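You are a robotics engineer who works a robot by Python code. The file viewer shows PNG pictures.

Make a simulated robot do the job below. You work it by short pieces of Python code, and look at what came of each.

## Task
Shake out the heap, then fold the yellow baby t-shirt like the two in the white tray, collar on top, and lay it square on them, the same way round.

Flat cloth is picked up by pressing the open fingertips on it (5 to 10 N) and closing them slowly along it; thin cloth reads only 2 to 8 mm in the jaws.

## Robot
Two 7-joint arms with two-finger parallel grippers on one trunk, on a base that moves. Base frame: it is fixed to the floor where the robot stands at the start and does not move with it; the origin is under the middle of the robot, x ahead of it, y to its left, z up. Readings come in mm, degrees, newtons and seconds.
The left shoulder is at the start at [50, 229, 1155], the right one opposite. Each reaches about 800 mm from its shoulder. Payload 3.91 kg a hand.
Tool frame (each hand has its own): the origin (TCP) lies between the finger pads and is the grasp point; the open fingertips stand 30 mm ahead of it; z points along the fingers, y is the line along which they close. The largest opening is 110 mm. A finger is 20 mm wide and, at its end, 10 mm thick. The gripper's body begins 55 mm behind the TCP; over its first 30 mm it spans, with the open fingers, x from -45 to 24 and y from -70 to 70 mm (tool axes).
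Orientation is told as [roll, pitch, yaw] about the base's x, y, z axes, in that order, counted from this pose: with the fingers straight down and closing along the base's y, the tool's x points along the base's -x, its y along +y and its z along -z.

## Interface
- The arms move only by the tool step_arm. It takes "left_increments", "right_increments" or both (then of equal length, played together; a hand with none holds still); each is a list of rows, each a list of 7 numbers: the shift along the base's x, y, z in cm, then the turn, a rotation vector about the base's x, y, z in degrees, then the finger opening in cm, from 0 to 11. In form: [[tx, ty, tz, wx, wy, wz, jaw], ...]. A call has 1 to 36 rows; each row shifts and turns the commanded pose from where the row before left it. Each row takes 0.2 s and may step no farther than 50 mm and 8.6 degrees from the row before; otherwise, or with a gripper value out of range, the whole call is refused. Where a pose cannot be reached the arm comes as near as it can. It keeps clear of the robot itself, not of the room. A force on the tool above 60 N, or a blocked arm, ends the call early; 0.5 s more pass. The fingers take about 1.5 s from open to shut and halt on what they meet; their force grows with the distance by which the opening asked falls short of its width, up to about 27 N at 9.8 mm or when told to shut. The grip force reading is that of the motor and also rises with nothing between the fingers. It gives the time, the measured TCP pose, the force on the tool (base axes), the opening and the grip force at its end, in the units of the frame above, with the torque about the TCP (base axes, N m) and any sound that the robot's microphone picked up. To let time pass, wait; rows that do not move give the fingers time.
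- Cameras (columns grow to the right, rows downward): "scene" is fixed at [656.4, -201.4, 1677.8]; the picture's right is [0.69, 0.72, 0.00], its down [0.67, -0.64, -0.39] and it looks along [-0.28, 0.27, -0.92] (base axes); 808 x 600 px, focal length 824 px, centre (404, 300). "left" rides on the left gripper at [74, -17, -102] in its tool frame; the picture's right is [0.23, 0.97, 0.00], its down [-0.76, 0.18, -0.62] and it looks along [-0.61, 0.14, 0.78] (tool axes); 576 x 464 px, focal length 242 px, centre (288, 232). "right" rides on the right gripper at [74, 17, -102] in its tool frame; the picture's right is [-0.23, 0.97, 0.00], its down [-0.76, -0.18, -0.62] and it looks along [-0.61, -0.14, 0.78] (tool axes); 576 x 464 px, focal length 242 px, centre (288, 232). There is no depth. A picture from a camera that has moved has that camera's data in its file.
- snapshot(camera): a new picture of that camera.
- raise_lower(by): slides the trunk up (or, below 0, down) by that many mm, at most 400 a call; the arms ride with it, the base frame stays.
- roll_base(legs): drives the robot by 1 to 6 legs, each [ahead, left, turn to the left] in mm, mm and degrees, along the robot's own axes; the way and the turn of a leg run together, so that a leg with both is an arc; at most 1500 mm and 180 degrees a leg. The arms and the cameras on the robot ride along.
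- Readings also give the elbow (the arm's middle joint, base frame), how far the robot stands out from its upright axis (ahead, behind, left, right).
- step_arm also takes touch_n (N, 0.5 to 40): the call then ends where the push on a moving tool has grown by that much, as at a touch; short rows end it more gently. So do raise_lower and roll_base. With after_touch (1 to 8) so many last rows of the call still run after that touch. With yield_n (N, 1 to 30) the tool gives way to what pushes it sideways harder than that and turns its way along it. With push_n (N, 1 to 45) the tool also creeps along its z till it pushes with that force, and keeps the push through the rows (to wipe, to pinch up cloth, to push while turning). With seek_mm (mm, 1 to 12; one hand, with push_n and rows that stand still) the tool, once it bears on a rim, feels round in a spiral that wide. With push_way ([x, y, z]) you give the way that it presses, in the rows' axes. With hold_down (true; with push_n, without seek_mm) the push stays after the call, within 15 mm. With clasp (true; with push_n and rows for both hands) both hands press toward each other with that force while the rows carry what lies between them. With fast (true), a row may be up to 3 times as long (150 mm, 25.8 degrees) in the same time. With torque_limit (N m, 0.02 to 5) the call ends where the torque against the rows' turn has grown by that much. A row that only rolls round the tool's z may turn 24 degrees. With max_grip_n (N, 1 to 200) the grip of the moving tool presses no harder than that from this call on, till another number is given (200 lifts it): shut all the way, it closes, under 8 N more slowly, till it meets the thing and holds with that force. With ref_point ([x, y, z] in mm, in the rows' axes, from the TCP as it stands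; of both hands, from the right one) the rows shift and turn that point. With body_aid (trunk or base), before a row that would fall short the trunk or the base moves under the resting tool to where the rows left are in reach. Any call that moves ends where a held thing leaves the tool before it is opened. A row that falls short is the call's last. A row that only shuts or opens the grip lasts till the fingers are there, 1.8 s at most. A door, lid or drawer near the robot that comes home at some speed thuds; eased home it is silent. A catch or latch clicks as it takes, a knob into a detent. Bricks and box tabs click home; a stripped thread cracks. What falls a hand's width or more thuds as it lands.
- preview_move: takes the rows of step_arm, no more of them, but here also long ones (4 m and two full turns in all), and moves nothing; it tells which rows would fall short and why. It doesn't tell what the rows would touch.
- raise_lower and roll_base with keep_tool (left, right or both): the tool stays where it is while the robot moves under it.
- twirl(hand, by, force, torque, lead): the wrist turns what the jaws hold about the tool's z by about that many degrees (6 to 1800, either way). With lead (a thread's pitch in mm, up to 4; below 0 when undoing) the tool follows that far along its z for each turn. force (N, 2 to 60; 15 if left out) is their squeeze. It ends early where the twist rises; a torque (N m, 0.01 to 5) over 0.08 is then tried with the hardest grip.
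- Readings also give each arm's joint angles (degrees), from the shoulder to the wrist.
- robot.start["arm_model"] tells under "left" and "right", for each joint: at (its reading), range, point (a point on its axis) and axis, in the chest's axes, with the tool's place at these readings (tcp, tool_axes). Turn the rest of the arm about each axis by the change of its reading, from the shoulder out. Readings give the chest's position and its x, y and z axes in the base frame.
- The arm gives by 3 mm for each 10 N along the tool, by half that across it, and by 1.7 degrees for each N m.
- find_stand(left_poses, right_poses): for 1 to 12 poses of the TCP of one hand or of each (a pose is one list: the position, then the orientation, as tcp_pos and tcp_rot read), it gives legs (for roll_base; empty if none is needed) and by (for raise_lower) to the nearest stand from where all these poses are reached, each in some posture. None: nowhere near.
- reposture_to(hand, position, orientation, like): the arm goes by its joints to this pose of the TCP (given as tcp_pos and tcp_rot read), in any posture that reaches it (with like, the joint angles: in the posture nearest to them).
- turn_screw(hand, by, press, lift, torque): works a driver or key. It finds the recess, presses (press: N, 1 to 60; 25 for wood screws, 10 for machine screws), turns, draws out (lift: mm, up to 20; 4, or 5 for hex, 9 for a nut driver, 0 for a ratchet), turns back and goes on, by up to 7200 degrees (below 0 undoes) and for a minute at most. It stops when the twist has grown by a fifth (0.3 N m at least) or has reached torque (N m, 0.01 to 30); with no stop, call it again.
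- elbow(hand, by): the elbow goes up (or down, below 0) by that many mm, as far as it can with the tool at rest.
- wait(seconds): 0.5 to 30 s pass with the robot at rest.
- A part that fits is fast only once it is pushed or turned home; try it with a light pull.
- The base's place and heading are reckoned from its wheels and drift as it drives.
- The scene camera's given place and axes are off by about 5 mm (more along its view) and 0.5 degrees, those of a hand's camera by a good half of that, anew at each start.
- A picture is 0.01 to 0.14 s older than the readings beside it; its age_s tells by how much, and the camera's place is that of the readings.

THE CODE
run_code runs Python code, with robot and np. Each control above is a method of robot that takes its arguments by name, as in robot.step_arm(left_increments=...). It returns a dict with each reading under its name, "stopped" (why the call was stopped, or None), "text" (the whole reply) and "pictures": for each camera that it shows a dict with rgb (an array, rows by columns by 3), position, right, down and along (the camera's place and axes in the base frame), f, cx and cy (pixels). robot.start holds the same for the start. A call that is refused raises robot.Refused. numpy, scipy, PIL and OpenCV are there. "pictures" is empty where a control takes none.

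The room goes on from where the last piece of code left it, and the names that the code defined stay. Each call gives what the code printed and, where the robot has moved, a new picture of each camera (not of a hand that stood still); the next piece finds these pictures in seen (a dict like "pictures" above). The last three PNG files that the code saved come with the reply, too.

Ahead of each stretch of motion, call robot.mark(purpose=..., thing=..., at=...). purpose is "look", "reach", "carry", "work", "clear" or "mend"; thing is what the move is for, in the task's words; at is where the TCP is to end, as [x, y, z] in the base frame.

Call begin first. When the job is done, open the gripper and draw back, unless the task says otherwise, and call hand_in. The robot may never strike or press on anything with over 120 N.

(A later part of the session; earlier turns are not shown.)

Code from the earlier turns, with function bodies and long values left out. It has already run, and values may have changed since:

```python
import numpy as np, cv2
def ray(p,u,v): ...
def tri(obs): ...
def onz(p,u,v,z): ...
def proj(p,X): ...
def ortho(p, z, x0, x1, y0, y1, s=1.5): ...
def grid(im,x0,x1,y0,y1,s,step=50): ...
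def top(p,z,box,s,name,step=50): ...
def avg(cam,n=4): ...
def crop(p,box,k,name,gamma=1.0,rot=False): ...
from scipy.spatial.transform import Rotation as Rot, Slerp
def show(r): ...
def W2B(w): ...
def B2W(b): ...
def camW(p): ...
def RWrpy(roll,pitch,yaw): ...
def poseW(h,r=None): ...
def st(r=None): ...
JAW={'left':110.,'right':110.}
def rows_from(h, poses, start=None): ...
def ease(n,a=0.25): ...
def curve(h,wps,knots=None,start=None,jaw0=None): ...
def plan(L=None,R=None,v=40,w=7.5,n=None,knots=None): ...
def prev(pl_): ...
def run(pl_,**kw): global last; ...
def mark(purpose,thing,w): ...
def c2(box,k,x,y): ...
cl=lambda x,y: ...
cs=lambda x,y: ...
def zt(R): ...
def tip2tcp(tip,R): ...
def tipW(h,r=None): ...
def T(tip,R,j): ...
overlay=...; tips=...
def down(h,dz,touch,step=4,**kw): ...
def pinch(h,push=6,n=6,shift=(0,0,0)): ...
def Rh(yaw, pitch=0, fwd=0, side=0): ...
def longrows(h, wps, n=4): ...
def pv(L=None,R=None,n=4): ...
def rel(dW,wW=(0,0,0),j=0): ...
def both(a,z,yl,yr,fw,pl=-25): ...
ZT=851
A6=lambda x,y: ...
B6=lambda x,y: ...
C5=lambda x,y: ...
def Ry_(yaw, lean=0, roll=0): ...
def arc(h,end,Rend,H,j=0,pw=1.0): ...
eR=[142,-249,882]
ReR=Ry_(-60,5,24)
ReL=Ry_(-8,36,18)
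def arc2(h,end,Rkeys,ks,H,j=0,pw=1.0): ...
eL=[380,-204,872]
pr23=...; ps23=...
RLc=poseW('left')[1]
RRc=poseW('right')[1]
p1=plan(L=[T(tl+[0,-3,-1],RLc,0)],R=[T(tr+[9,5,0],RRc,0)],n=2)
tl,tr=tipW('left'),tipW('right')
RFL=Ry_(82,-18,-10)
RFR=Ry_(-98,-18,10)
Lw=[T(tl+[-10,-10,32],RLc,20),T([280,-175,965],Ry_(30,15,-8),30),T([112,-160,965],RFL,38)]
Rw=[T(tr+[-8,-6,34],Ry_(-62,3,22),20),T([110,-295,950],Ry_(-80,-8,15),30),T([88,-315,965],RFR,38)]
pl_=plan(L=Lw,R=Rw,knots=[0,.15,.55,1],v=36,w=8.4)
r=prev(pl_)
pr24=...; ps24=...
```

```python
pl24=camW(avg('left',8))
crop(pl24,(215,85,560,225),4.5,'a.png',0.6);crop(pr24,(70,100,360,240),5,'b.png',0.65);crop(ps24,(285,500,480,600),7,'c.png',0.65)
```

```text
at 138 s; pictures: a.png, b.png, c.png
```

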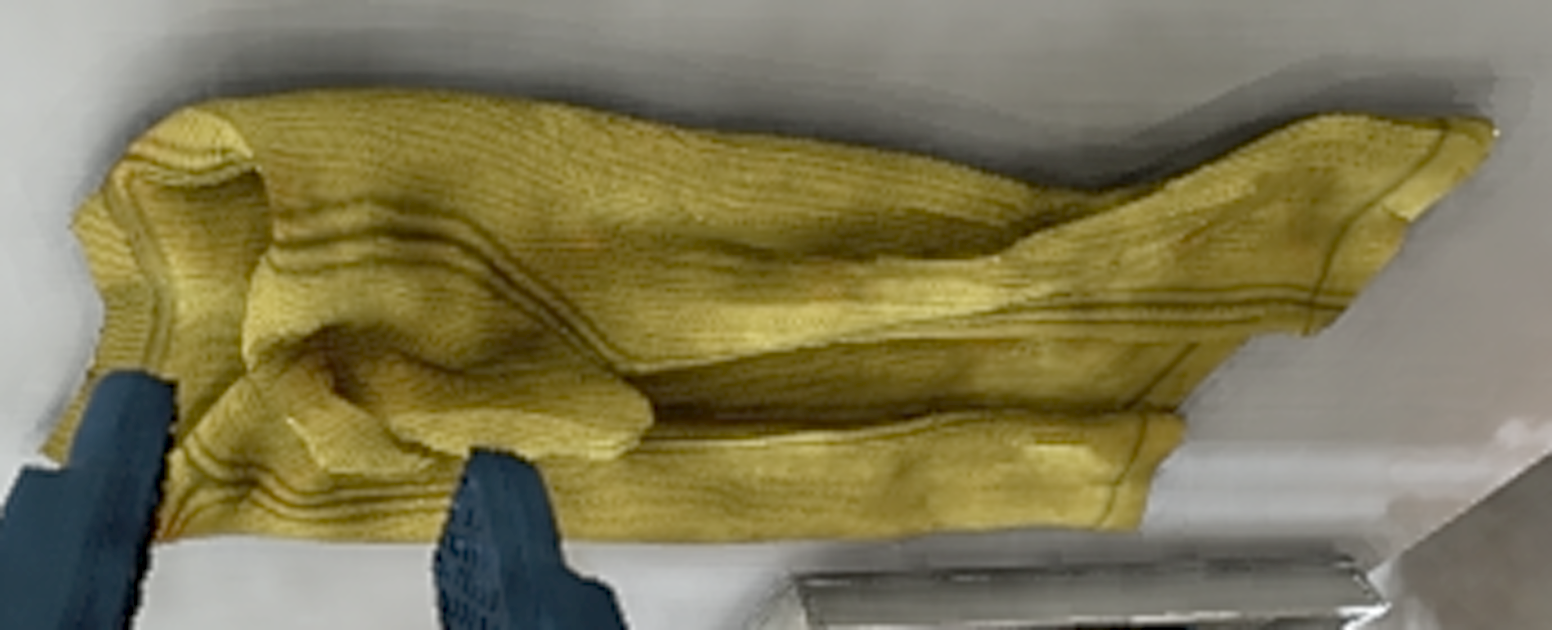

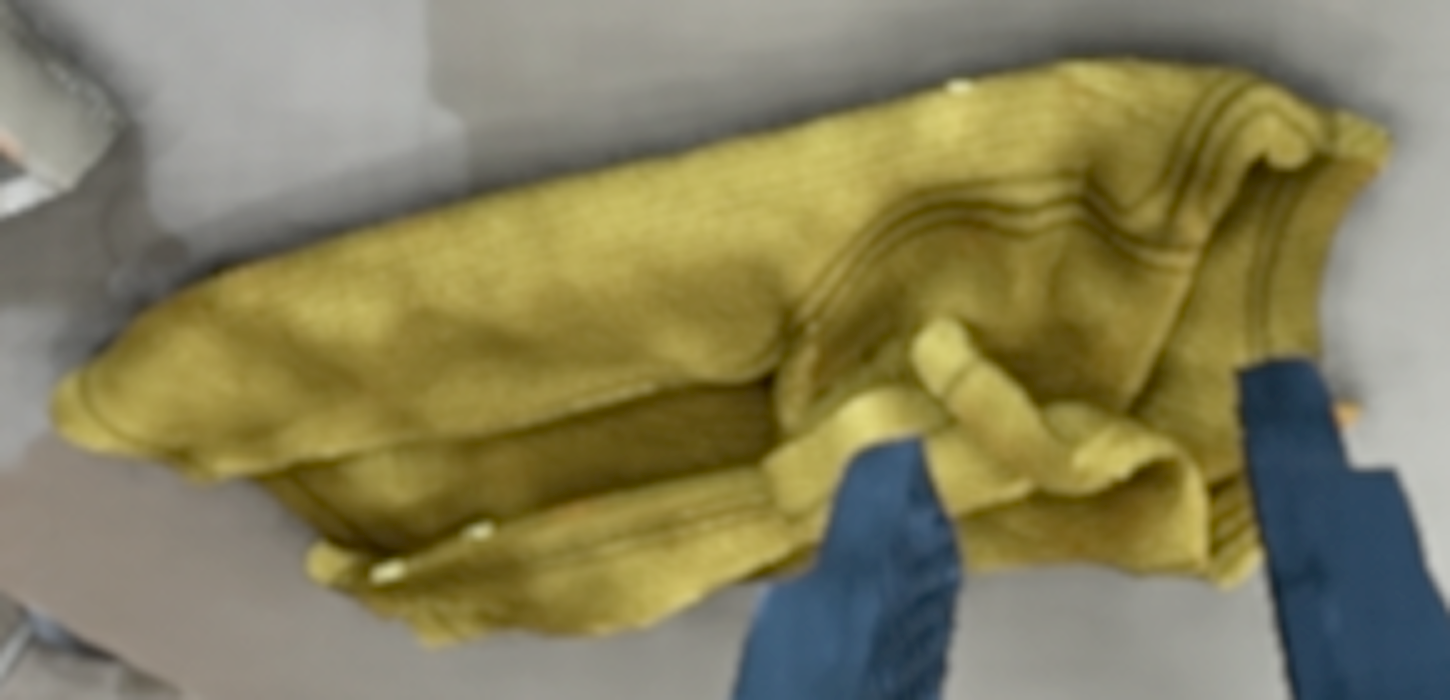

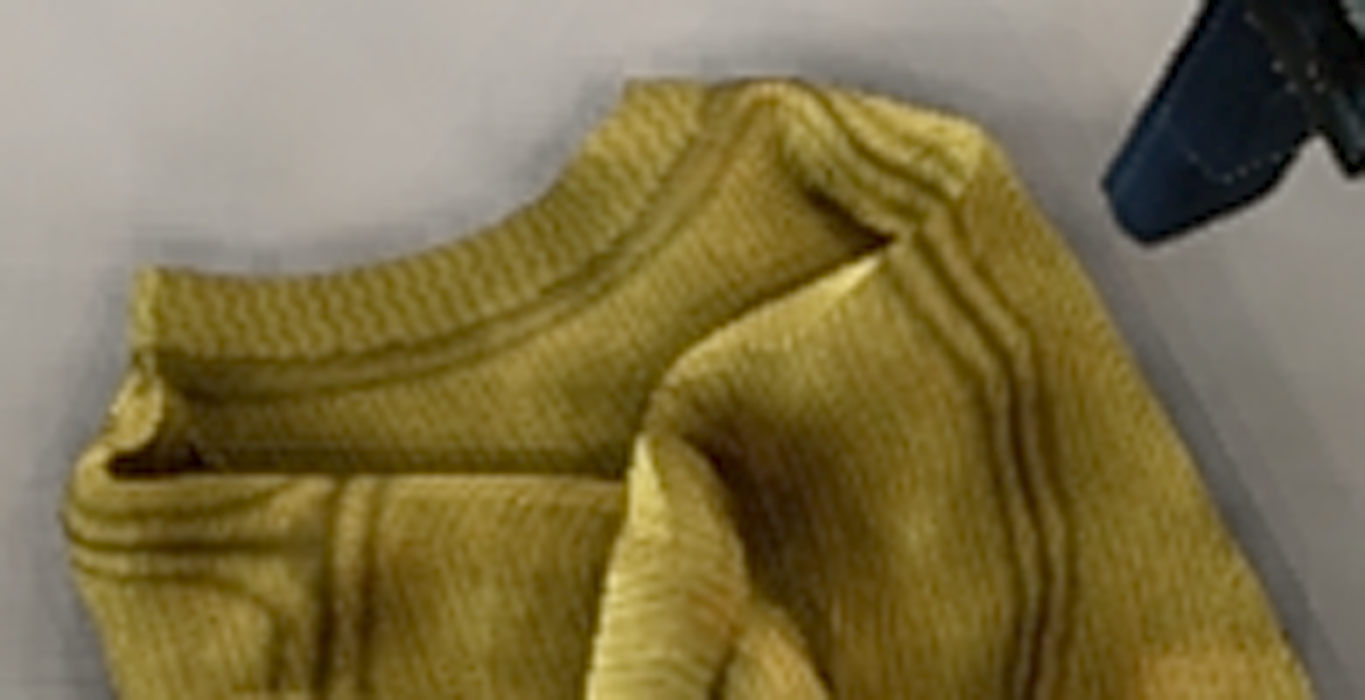

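```python
cL=lambda x,y:c2((215,85),4.5,x,y);cR=lambda x,y:c2((70,100),5,x,y);cS=lambda x,y:c2((285,500),7,x,y)
def t(nm,l=None,r=None,s=None):
    o=[]
    if l:o.append((pl24,*cL(*l)))
    if r:o.append((pr24,*cR(*r)))
    if s:o.append((ps24,*cS(*s)))
    X,e=tri(o);print(nm,X.round(1),e)
t('cuff top corner',l=(430,465),r=(940,322))
t('cuff low corner',l=(648,425),r=(768,462))
t('sleeve kink',l=(250,362),r=(1180,450),s=(660,385))
t('L seam top',l=(272,243),r=(1203,560),s=(915,235))
t('L corner',l=(235,125),r=(1235,582),s=(985,135))
t('L collar pt',l=(72,218),r=(1357,412),s=(625,82))
t('R collar pt',l=(45,450),r=(1390,140),s=(140,270))
t('R corner',r=(1245,80),s=(65,510))
t('R seam top',r=(1190,258),s=(345,478))
t('L hem corner',l=(1312,335),r=(310,560))
t('L hem crease',l=(1495,125),r=(425,642))
t('R hem crease',l=(1138,527),r=(55,408))
t('R hem corner',l=(1182,418),r=(205,478))
t('L armpit',l=(630,375),r=(765,478))
```

```text
cuff top corner [ 156.5 -267.3  867.2] [3.4, 3.4]
cuff low corner [ 211.  -245.2  876. ] [1.3, 1.3]
sleeve kink [ 109.9 -224.   875.2] [0.7, 1.1, 0.6]
L seam top [ 113.9 -187.   879.9] [1.8, 2.3, 2.3]
L corner [ 108.5 -168.9  872.8] [3.1, 4.1, 1.0]
L collar pt [  71.9 -203.6  852.6] [1.2, 2.0, 1.1]
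R collar pt [  54.8 -274.3  853.5] [0.7, 0.8, 1.3]
R corner [  76.4 -298.4  859.9] [0.8, 0.8]
R seam top [  95.5 -265.4  862.8] [1.5, 1.5]
L hem corner [ 397.8 -228.6  862.7] [1.5, 1.5]
L hem crease [ 404.7 -175.3  855.1] [2.3, 2.3]
R hem crease [ 400.8 -303.7  867.9] [2.2, 2.2]
R hem corner [ 394.5 -266.4  858.9] [1.4, 1.4]
L armpit [ 211.2 -237.8  870.6] [5.5, 5.5]
at 138 s; pictures: none, as the robot has not moved
```

```python
t('L hem crease b',l=(1445,128),r=(440,628))
for hd,ln in [(45,42),(40,42),(35,40),(30,38)]:
    RHL=Ry_(-hd,ln-4,-6);RHR=Ry_(hd,ln,6)
    gHL=np.array([389,-183,859.]);gHR=np.array([390,-298,859.])
    print(hd,ln,pv(L=[T([230,-150,990],Ry_(15,15,-10),36),T(gHL+[-15,8,50],RHL,36),T(gHL,RHL,36)],R=[T([230,-330,990],Ry_(-25,15,10),36),T(gHR+[-15,-8,50],RHR,36),T(gHR,RHR,36)]))
```

```text
L hem crease b [ 396.2 -178.   852.2] [2.3, 2.3]
45 42 right hand would fall short: row 12 (row 12: the arm is stretched; short by 5.0 mm and 0.0 degrees; the last pose is in reach with the trunk moved by -50.0 mm; with body_aid the robot looks for a place from which the rows are in reach)
40 42 every row is in reach
35 40 every row is in reach
30 38 every row is in reach
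at 138 s; pictures: scene
```

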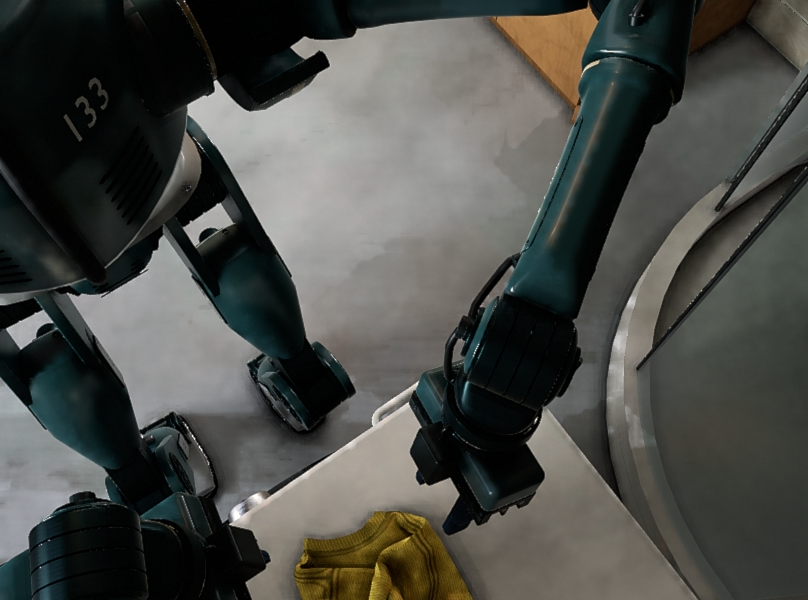

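```python
RHL=Ry_(-35,36,-7);RHR=Ry_(35,40,7)
Lw=[T([240,-155,975],Ry_(20,12,-12),36),T(gHL+[-12,5,45],RHL,35)]
Rw=[T([235,-320,975],Ry_(-28,14,12),36),T(gHR+[-12,-5,45],RHR,35)]
pl_=plan(L=Lw,R=Rw,knots=[0,.5,1],v=40,w=12)
r=prev(pl_)
if 'every row' in r['text']:
    mark('reach','hem corners of the yellow baby t-shirt',tip2tcp(gHL,RHL))
    run(pl_,fast=True)
    ps25=camW(avg('scene'));pl25=camW(avg('left'));pr25=camW(avg('right'))
    overlay(pl25,tips(gHL+[0,0,-3],RHL,35),4,'a.png',(180,40,480,290),rot=False,gamma=.6);overlay(pr25,tips(gHR+[0,0,-3],RHR,35),4,'b.png',(126,40,426,290),rot=False,gamma=0.6)
    top(pl25,ZT+8,(300,440,-350,-130),4.5,'c.png',10)
    print(tipW('left'),tipW('right'))
```

```text
14 rows: every row is in reach
t 141.1 stopped None
left W [ 364.9 -165.   925.3] [  8.9  35.7 150.5] F [0.8, 0.2, 0.6] w 35.4 g 0.0 J [83.5, 19.0, -93.1, 42.9, -74.0, 48.2, -15.7] elbW [   4.   15. 1118.]
right W [ 362.8 -316.8  926.2] [  -8.9   39.6 -150.8] F [-0.1, -0.2, -0.2] w 35.2 g 0.0 J [73.4, 7.0, -66.9, 42.1, -107.0, 51.7, -4.1] elbW [   6. -543. 1070.]
chest [-342. -296. 1155.] [-375.0, 128.0] {}
[ 377.67945451 -177.60351519  901.23082203] [ 377.05933513 -303.57303471  903.3629152 ]
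at 141 s; pictures: scene, right, left, a.png, b.png, c.png
```

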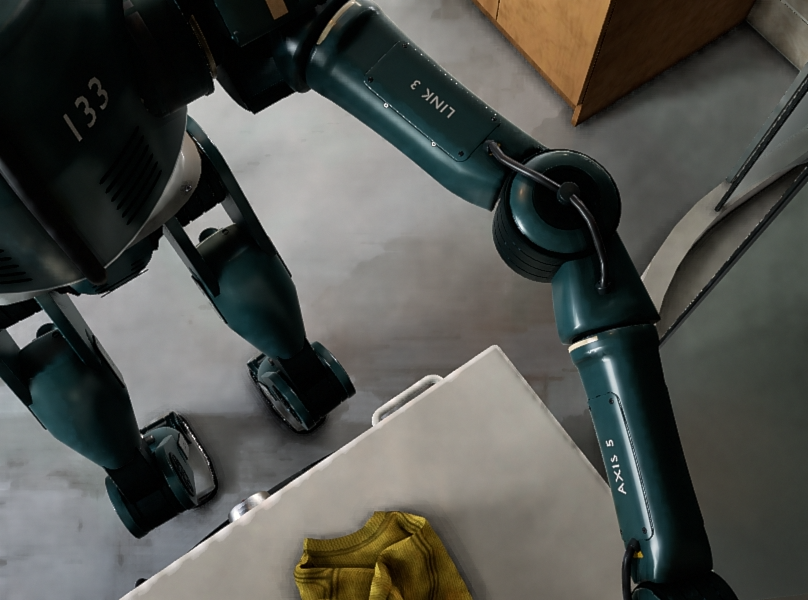

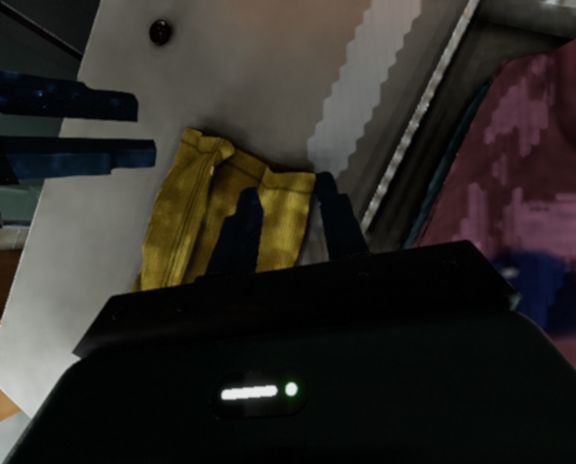

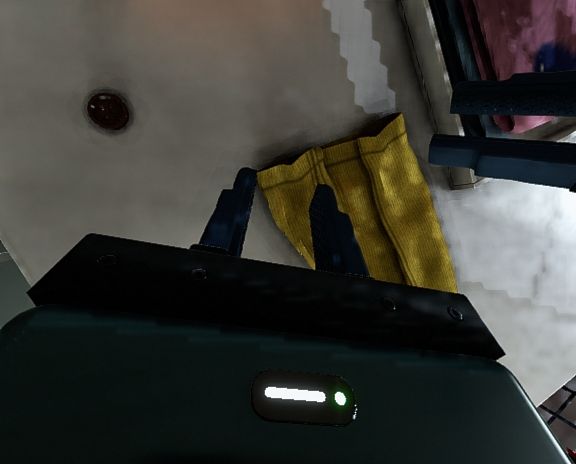

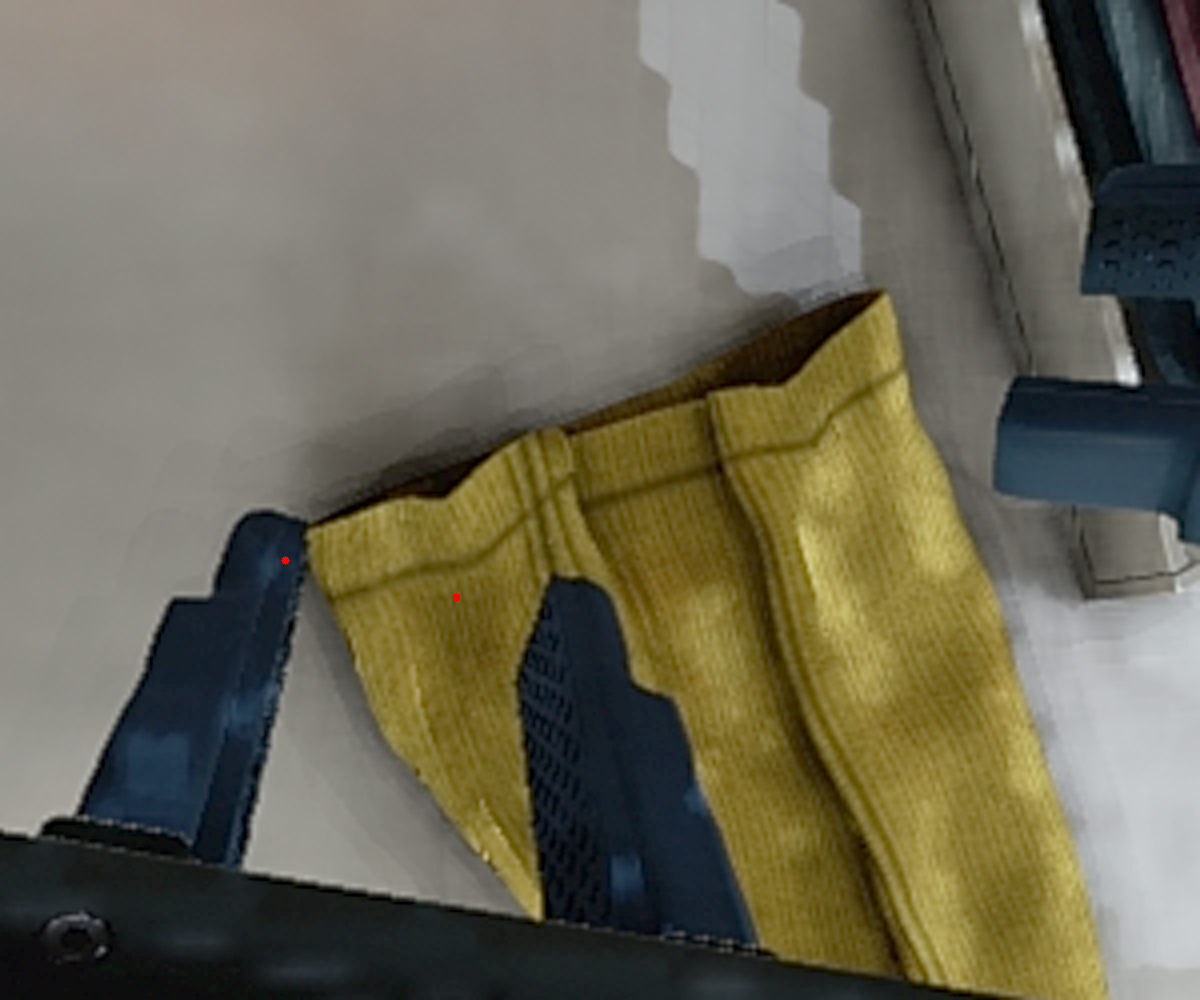

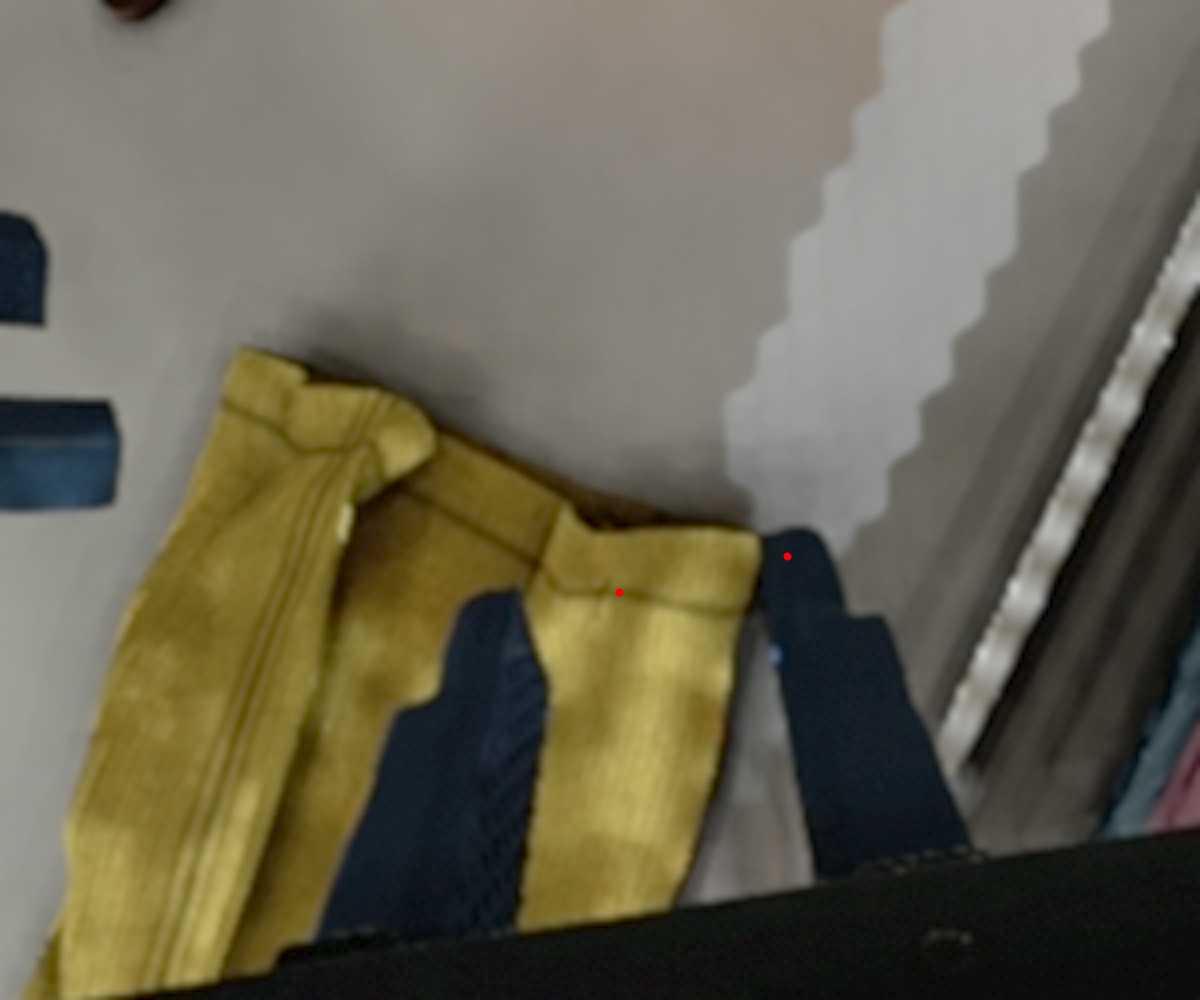

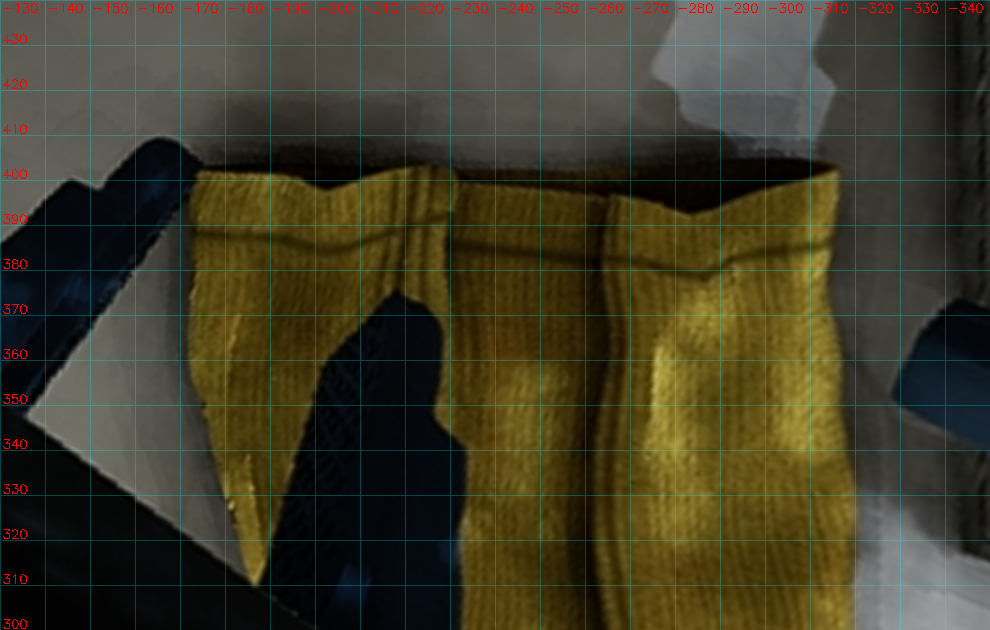

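```python
gHL=np.array([384,-181,859.]);gHR=np.array([385,-300,859.])
mark('reach','hem corners of the yellow baby t-shirt',tip2tcp(gHL,RHL))
run(plan(L=[T(gHL+[0,0,13],RHL,35)],R=[T(gHR+[0,0,13],RHR,35)],n=4))
down('left',18,3,3)
down('right',18,3,3)
print(tipW('left'),tipW('right'))
mark('work','pinch the hem corners of the yellow baby t-shirt',poseW('left')[0])
def pinch2(j0,push=6,n=6,sl=(0,0,0),sr=(0,0,0)):
    return run({h+'_increments':[[0,0,0,0,0,0,j0/10]]+[rel(np.array(s)/n,j=j0*(1-(i+1)/n)) for i in range(n)]+[[0,0,0,0,0,0,0]]*2 for h,s in(('left',sl),('right',sr))},push_n=push,push_way=[0,0,-1])
pinch2(35,6,6,(0,-6,0),(0,6,0))
print(tipW('left'),tipW('right'))
pl26=camW(avg('left'));pr26=camW(avg('right'))
crop(pl26,(220,70,500,290),4.5,'a.png',0.5);crop(pr26,(100,70,380,290),4.5,'b.png',0.6)
```

```text
t 142.4 stopped None
left W [ 371.3 -168.2  898. ] [  8.3  35.8 149.7] F [0.5, -0.2, -0.2] w 35.4 g 0.1 J [80.5, 15.6, -92.0, 36.5, -73.1, 47.1, -20.6] elbW [   9.   -2. 1102.]
right W [ 370.6 -310.5  894.5] [  -9.    39.5 -150.4] F [0.1, 0.4, -0.6] w 35.2 g 0.0 J [72.3, 1.4, -65.6, 30.4, -104.3, 48.0, -12.8] elbW [   8. -512. 1069.]
chest [-342. -296. 1155.] [-375.0, 128.0] {}
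t 144.3 stopped stopped in row 6 (left hand): the force on the tool changed by as much as was asked; the commanded pose now lies on the row's line, as far along as the tool got
left W [ 370.2 -167.7  882.6] [  8.1  35.7 149.7] F [-0.2, 0.5, 0.7] w 35.5 g 0.4 J [78.8, 14.7, -91.6, 34.6, -72.8, 46.2, -22.4] elbW [   3.   -6. 1092.]
right W [ 370.6 -310.9  894.5] [  -9.    39.5 -150.4] F [0.9, 0.2, -0.2] w 35.2 g 0.0 J [72.3, 1.4, -65.7, 30.5, -104.3, 48.0, -12.7] elbW [   8. -512. 1069.]
chest [-342. -296. 1155.] [-375.0, 128.0] {}
t 146.1 stopped stopped in row 6 (right hand): the force on the tool changed by as much as was asked; the commanded pose now lies on the row's line, as far along as the tool got
left W [ 369.9 -168.1  882.2] [  8.3  35.9 149.7] F [-0.9, 0.4, -0.2] w 35.4 g 0.0 J [78.8, 14.9, -91.7, 35.0, -73.0, 46.1, -22.1] elbW [   6.   -6. 1096.]
right W [ 371.7 -311.9  881.7] [  -8.9   39.7 -150.3] F [0.0, 0.0, 1.5] w 35.2 g 0.2 J [71.6, 0.2, -65.3, 27.8, -103.5, 46.8, -15.0] elbW [   6. -507. 1067.]
chest [-342. -296. 1155.] [-375.0, 128.0] {}
[ 382.6961282  -180.63350137  858.1532872 ] [ 385.8131221  -298.48661397  858.89592357]
t 148.1 stopped None
left W [ 368.6 -175.   883.3] [  8.5  35.9 150.1] F [-0.4, 0.3, 6.6] w 2.8 g 26.2 J [78.6, 13.9, -91.7, 34.3, -73.0, 45.8, -21.8] elbW [   8.  -10. 1094.]
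right W [ 372.6 -304.9  883.4] [  -9.2   40.1 -150.3] F [-1.0, -0.8, 6.0] w 8.0 g 2.8 J [72.0, -1.6, -64.8, 25.0, -102.8, 46.2, -16.7] elbW [   4. -497. 1066.]
chest [-343. -295. 1156.] [-375.0, 128.0] {}
[ 381.48459668 -187.50740628  859.26567903] [ 386.771949   -291.25195491  860.74755036]
at 148 s; pictures: scene, right, left, a.png, b.png
```

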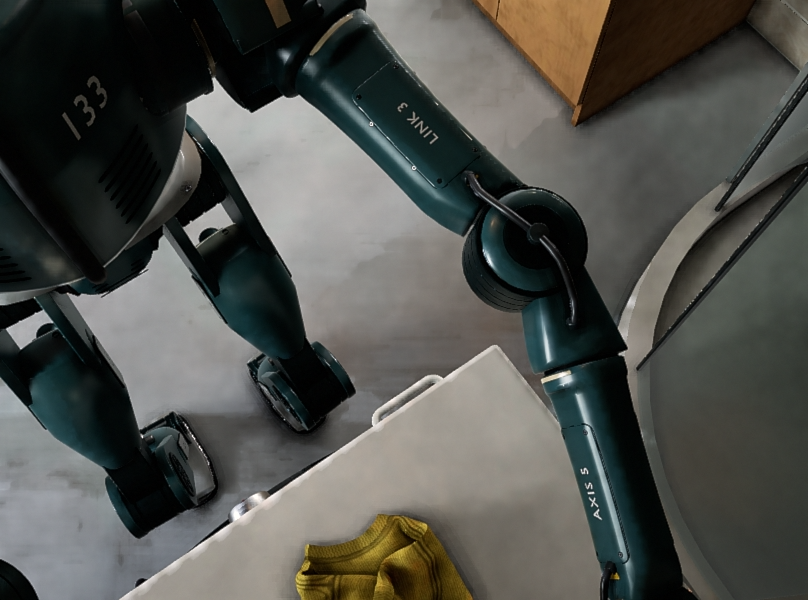

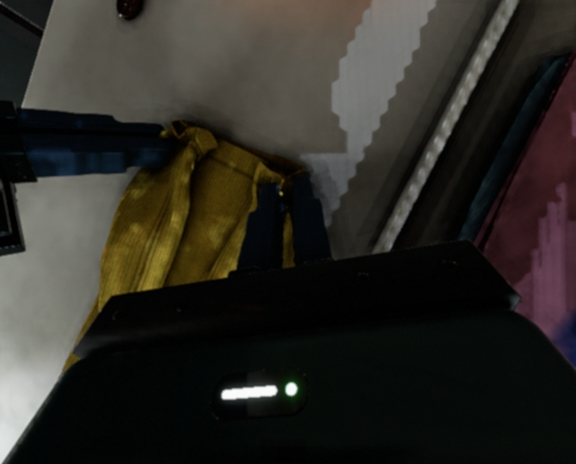

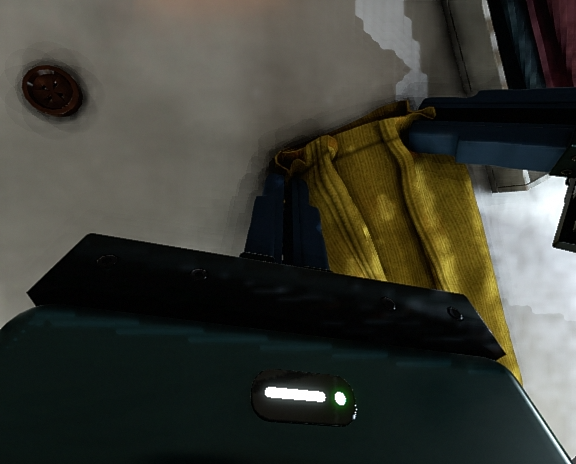

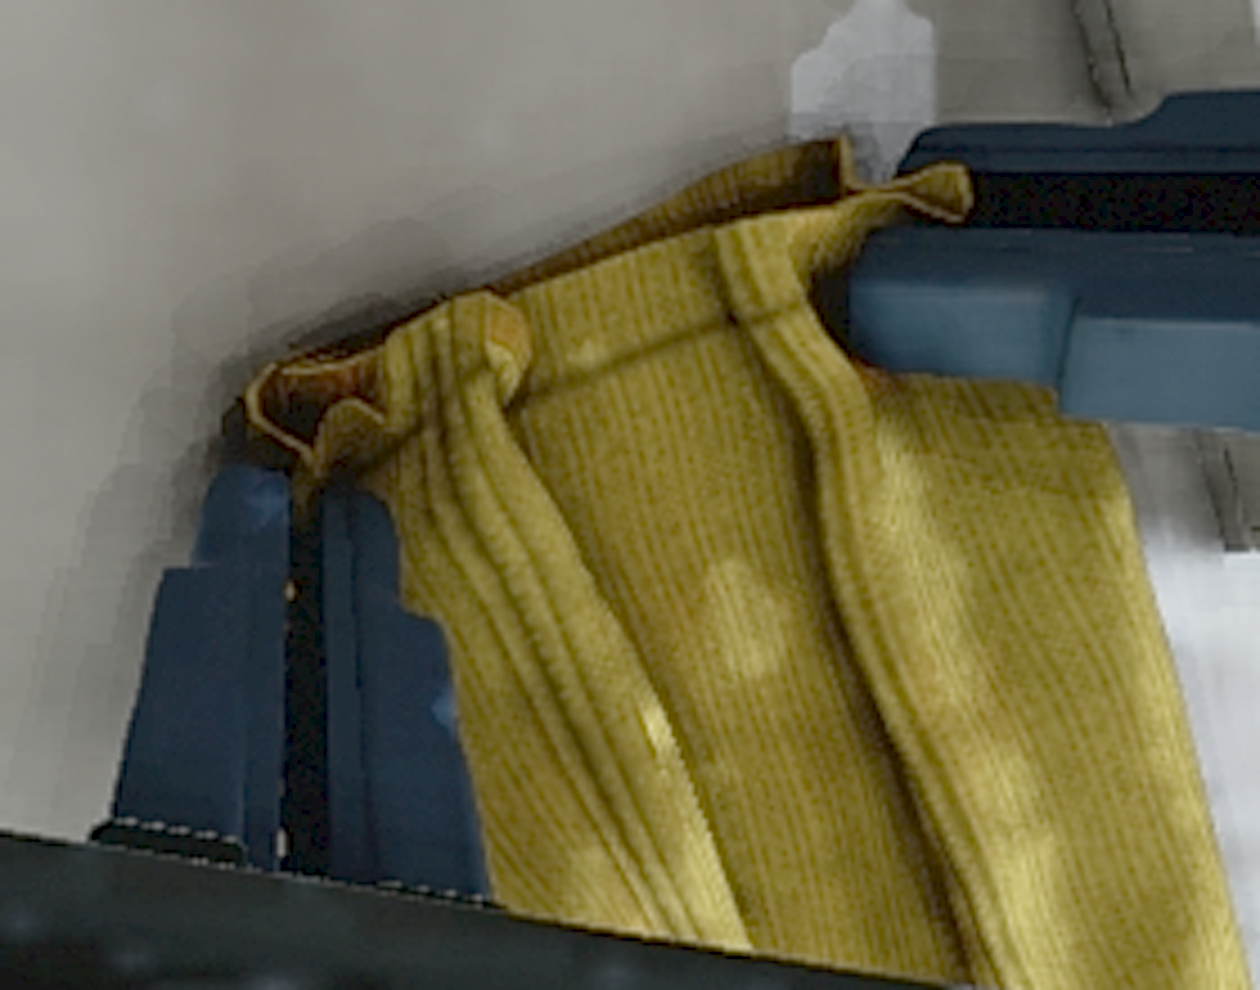

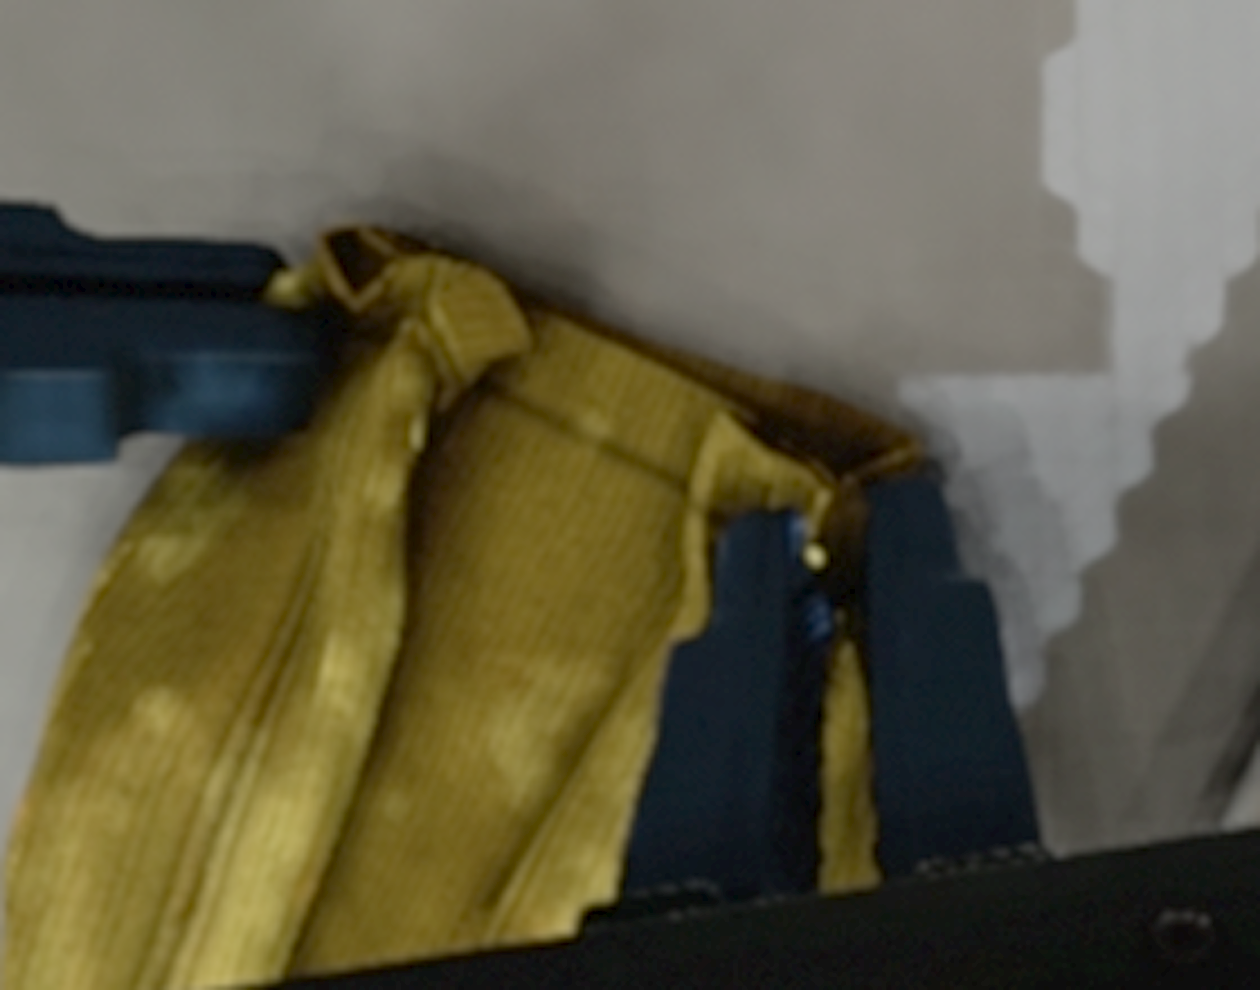

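```python
eL=[127,-187,888];eR=[104,-289,881]
fL=arc2('left',eL,[Ry_(-92,30,24),Ry_(-143,8,24)],[.5,1],112,pw=0.95);fR=arc2('right',eR,[Ry_(85,30,-24),Ry_(130,8,-24)],[.5,1],112,pw=0.95)
pl_=plan(L=fL,R=fR,w=8.4,v=34)
for k in pl_: pl_[k]=[[0,0,0,0,0,0,0]]+pl_[k]
r=prev(pl_)
if 'every row' in r['text']:
    mark('work','fold the yellow baby t-shirt in half',fL(1)[0])
    run(pl_)
    ps27=camW(avg('scene'));pl27=camW(avg('left'));pr27=camW(avg('right'))
    box=(20,320,-380,-100)
    top(ps27,ZT+20,box,3,'a.png',20);top(pr27,ZT+20,box,3,'b.png',20);top(pl27,ZT+20,box,3,'c.png',20)
    print(tipW('left'),tipW('right'))
```

```text
19 rows: every row is in reach
t 152.3 stopped None
left W [ 122.9 -173.5  907.8] [-24.4   7.3  33.5] F [-0.1, -0.6, -0.2] w 2.7 g 26.3 J [84.8, 47.2, -97.4, 106.0, -90.2, 55.5, -87.9] elbW [ -70.  147. 1133.]
right W [  95.6 -300.1  901.7] [ 24.5   6.8 -46.9] F [0.2, 0.5, 0.3] w 3.8 g 21.5 J [73.5, 29.4, -86.3, 109.0, -114.8, 67.0, -50.5] elbW [ -22. -659. 1076.]
chest [-342. -295. 1156.] [-375.0, 128.0] {}
[ 126.80206961 -185.76776155  880.70093814] [ 102.50414995 -289.27494488  874.59319533]
at 152 s; pictures: scene, right, left, a.png, b.png, c.png
```

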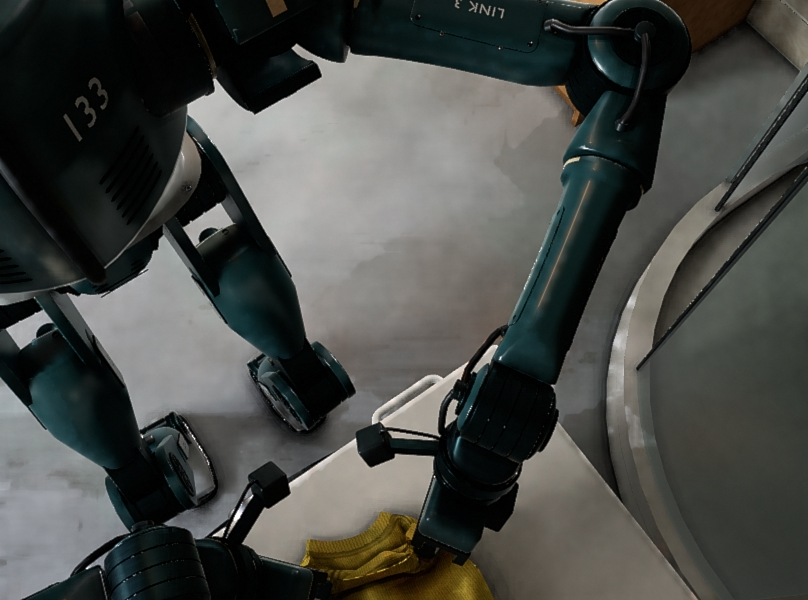

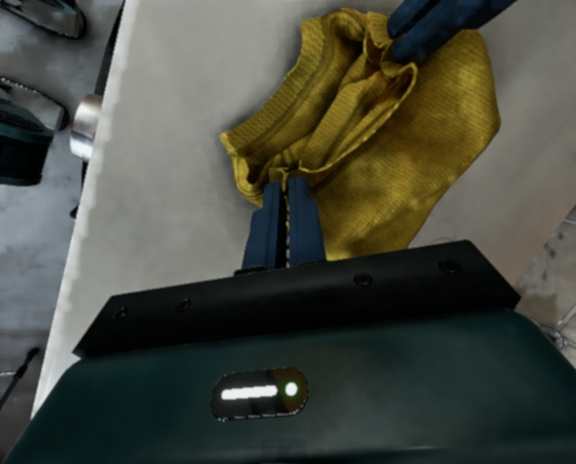

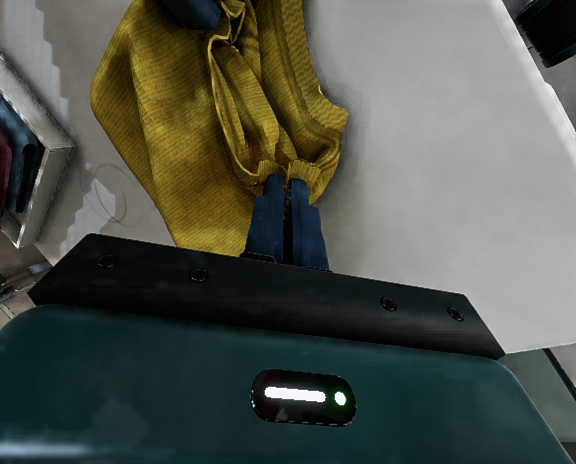

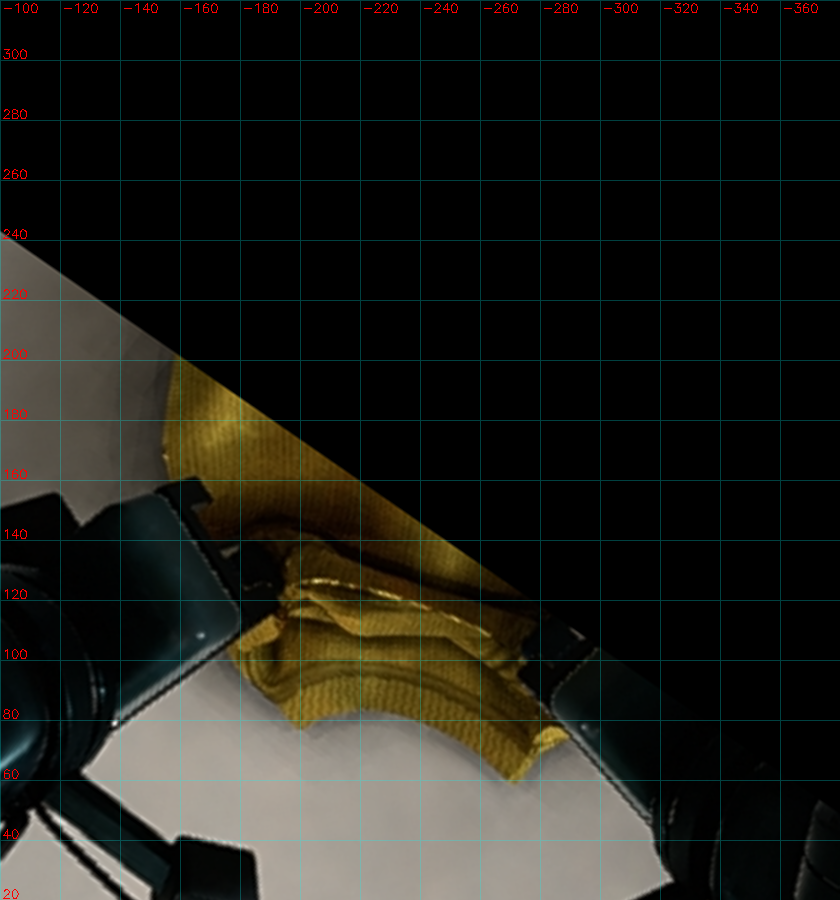

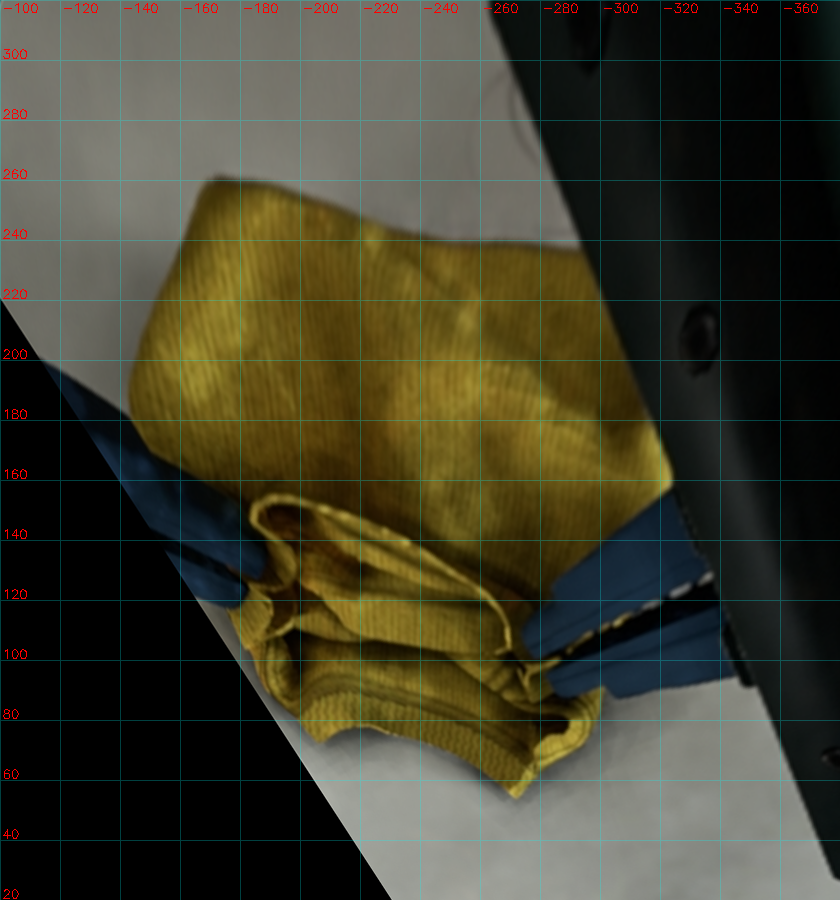

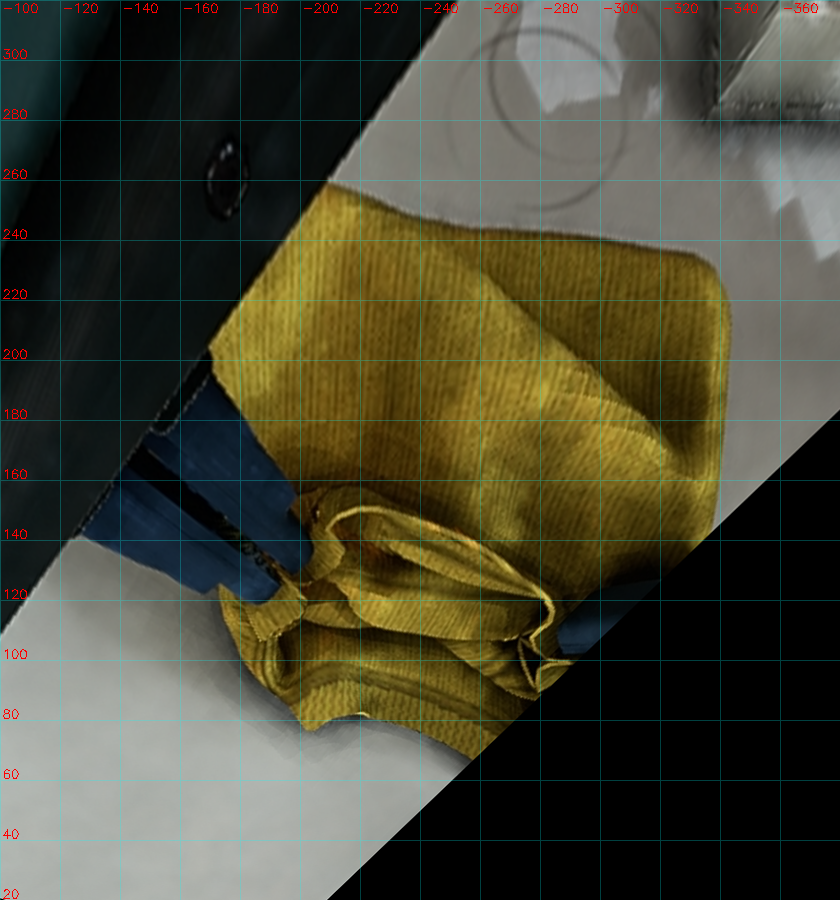

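```python
tl,tr=tipW('left'),tipW('right');RLc=poseW('left')[1];RRc=poseW('right')[1]
JAW['left']=JAW['right']=16
RPL=Ry_(170,0,15);RPR=Ry_(170,0,-15)
print(zt(RPL),zt(RPR))
Lw=[T(tl+[-14,8,26],Ry_(-148,6,22),20),T([135,-160,975],RPL,44)]
Rw=[T(tr+[-14,-6,26],Ry_(135,6,-22),20),T([105,-322,975],RPR,44)]
pl_=plan(L=Lw,R=Rw,knots=[0,.3,1],v=28)
for k in pl_: pl_[k]=[[0,0,0,0,0,0,1.6]]+pl_[k]
r=prev(pl_)
if 'every row' in r['text']:
    mark('clear','yellow baby t-shirt',Lw[-1][0])
    run(pl_)
    ps28=camW(avg('scene'));pl28=camW(avg('left'));pr28=camW(avg('right'))
    box=(20,320,-380,-100)
    top(ps28,ZT+20,box,3,'a.png',20);top(pr28,ZT+20,box,3,'b.png',20);top(pl28,ZT+20,box,3,'c.png',20)
    print(tipW('left'),tipW('right'))
```

```text
[-0.04494346 -0.254887   -0.96592583] [ 0.04494346  0.254887   -0.96592583]
11 rows: every row is in reach
t 155.6 stopped None
left W [ 136.7 -152.3 1006.8] [-14.8  -0.3 -10.3] F [0.3, -0.1, -0.3] w 44.3 g 0.8 J [96.5, 41.8, -92.5, 95.7, -74.4, 81.1, -137.3] elbW [ -49.  126. 1180.]
right W [ 103.8 -329.1 1004.4] [ 15.    0.1 -10. ] F [-0.6, 0.2, -0.2] w 43.7 g 0.1 J [87.6, 28.8, -80.8, 101.9, -88.6, 83.4, -96.9] elbW [  -7. -656. 1143.]
chest [-342. -295. 1153.] [-375.0, 128.0] {}
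[ 135.48557678 -159.85637644  977.79569593] [ 105.06168458 -321.46448048  975.42226935]
at 156 s; pictures: scene, right, left, a.png, b.png, c.png
```

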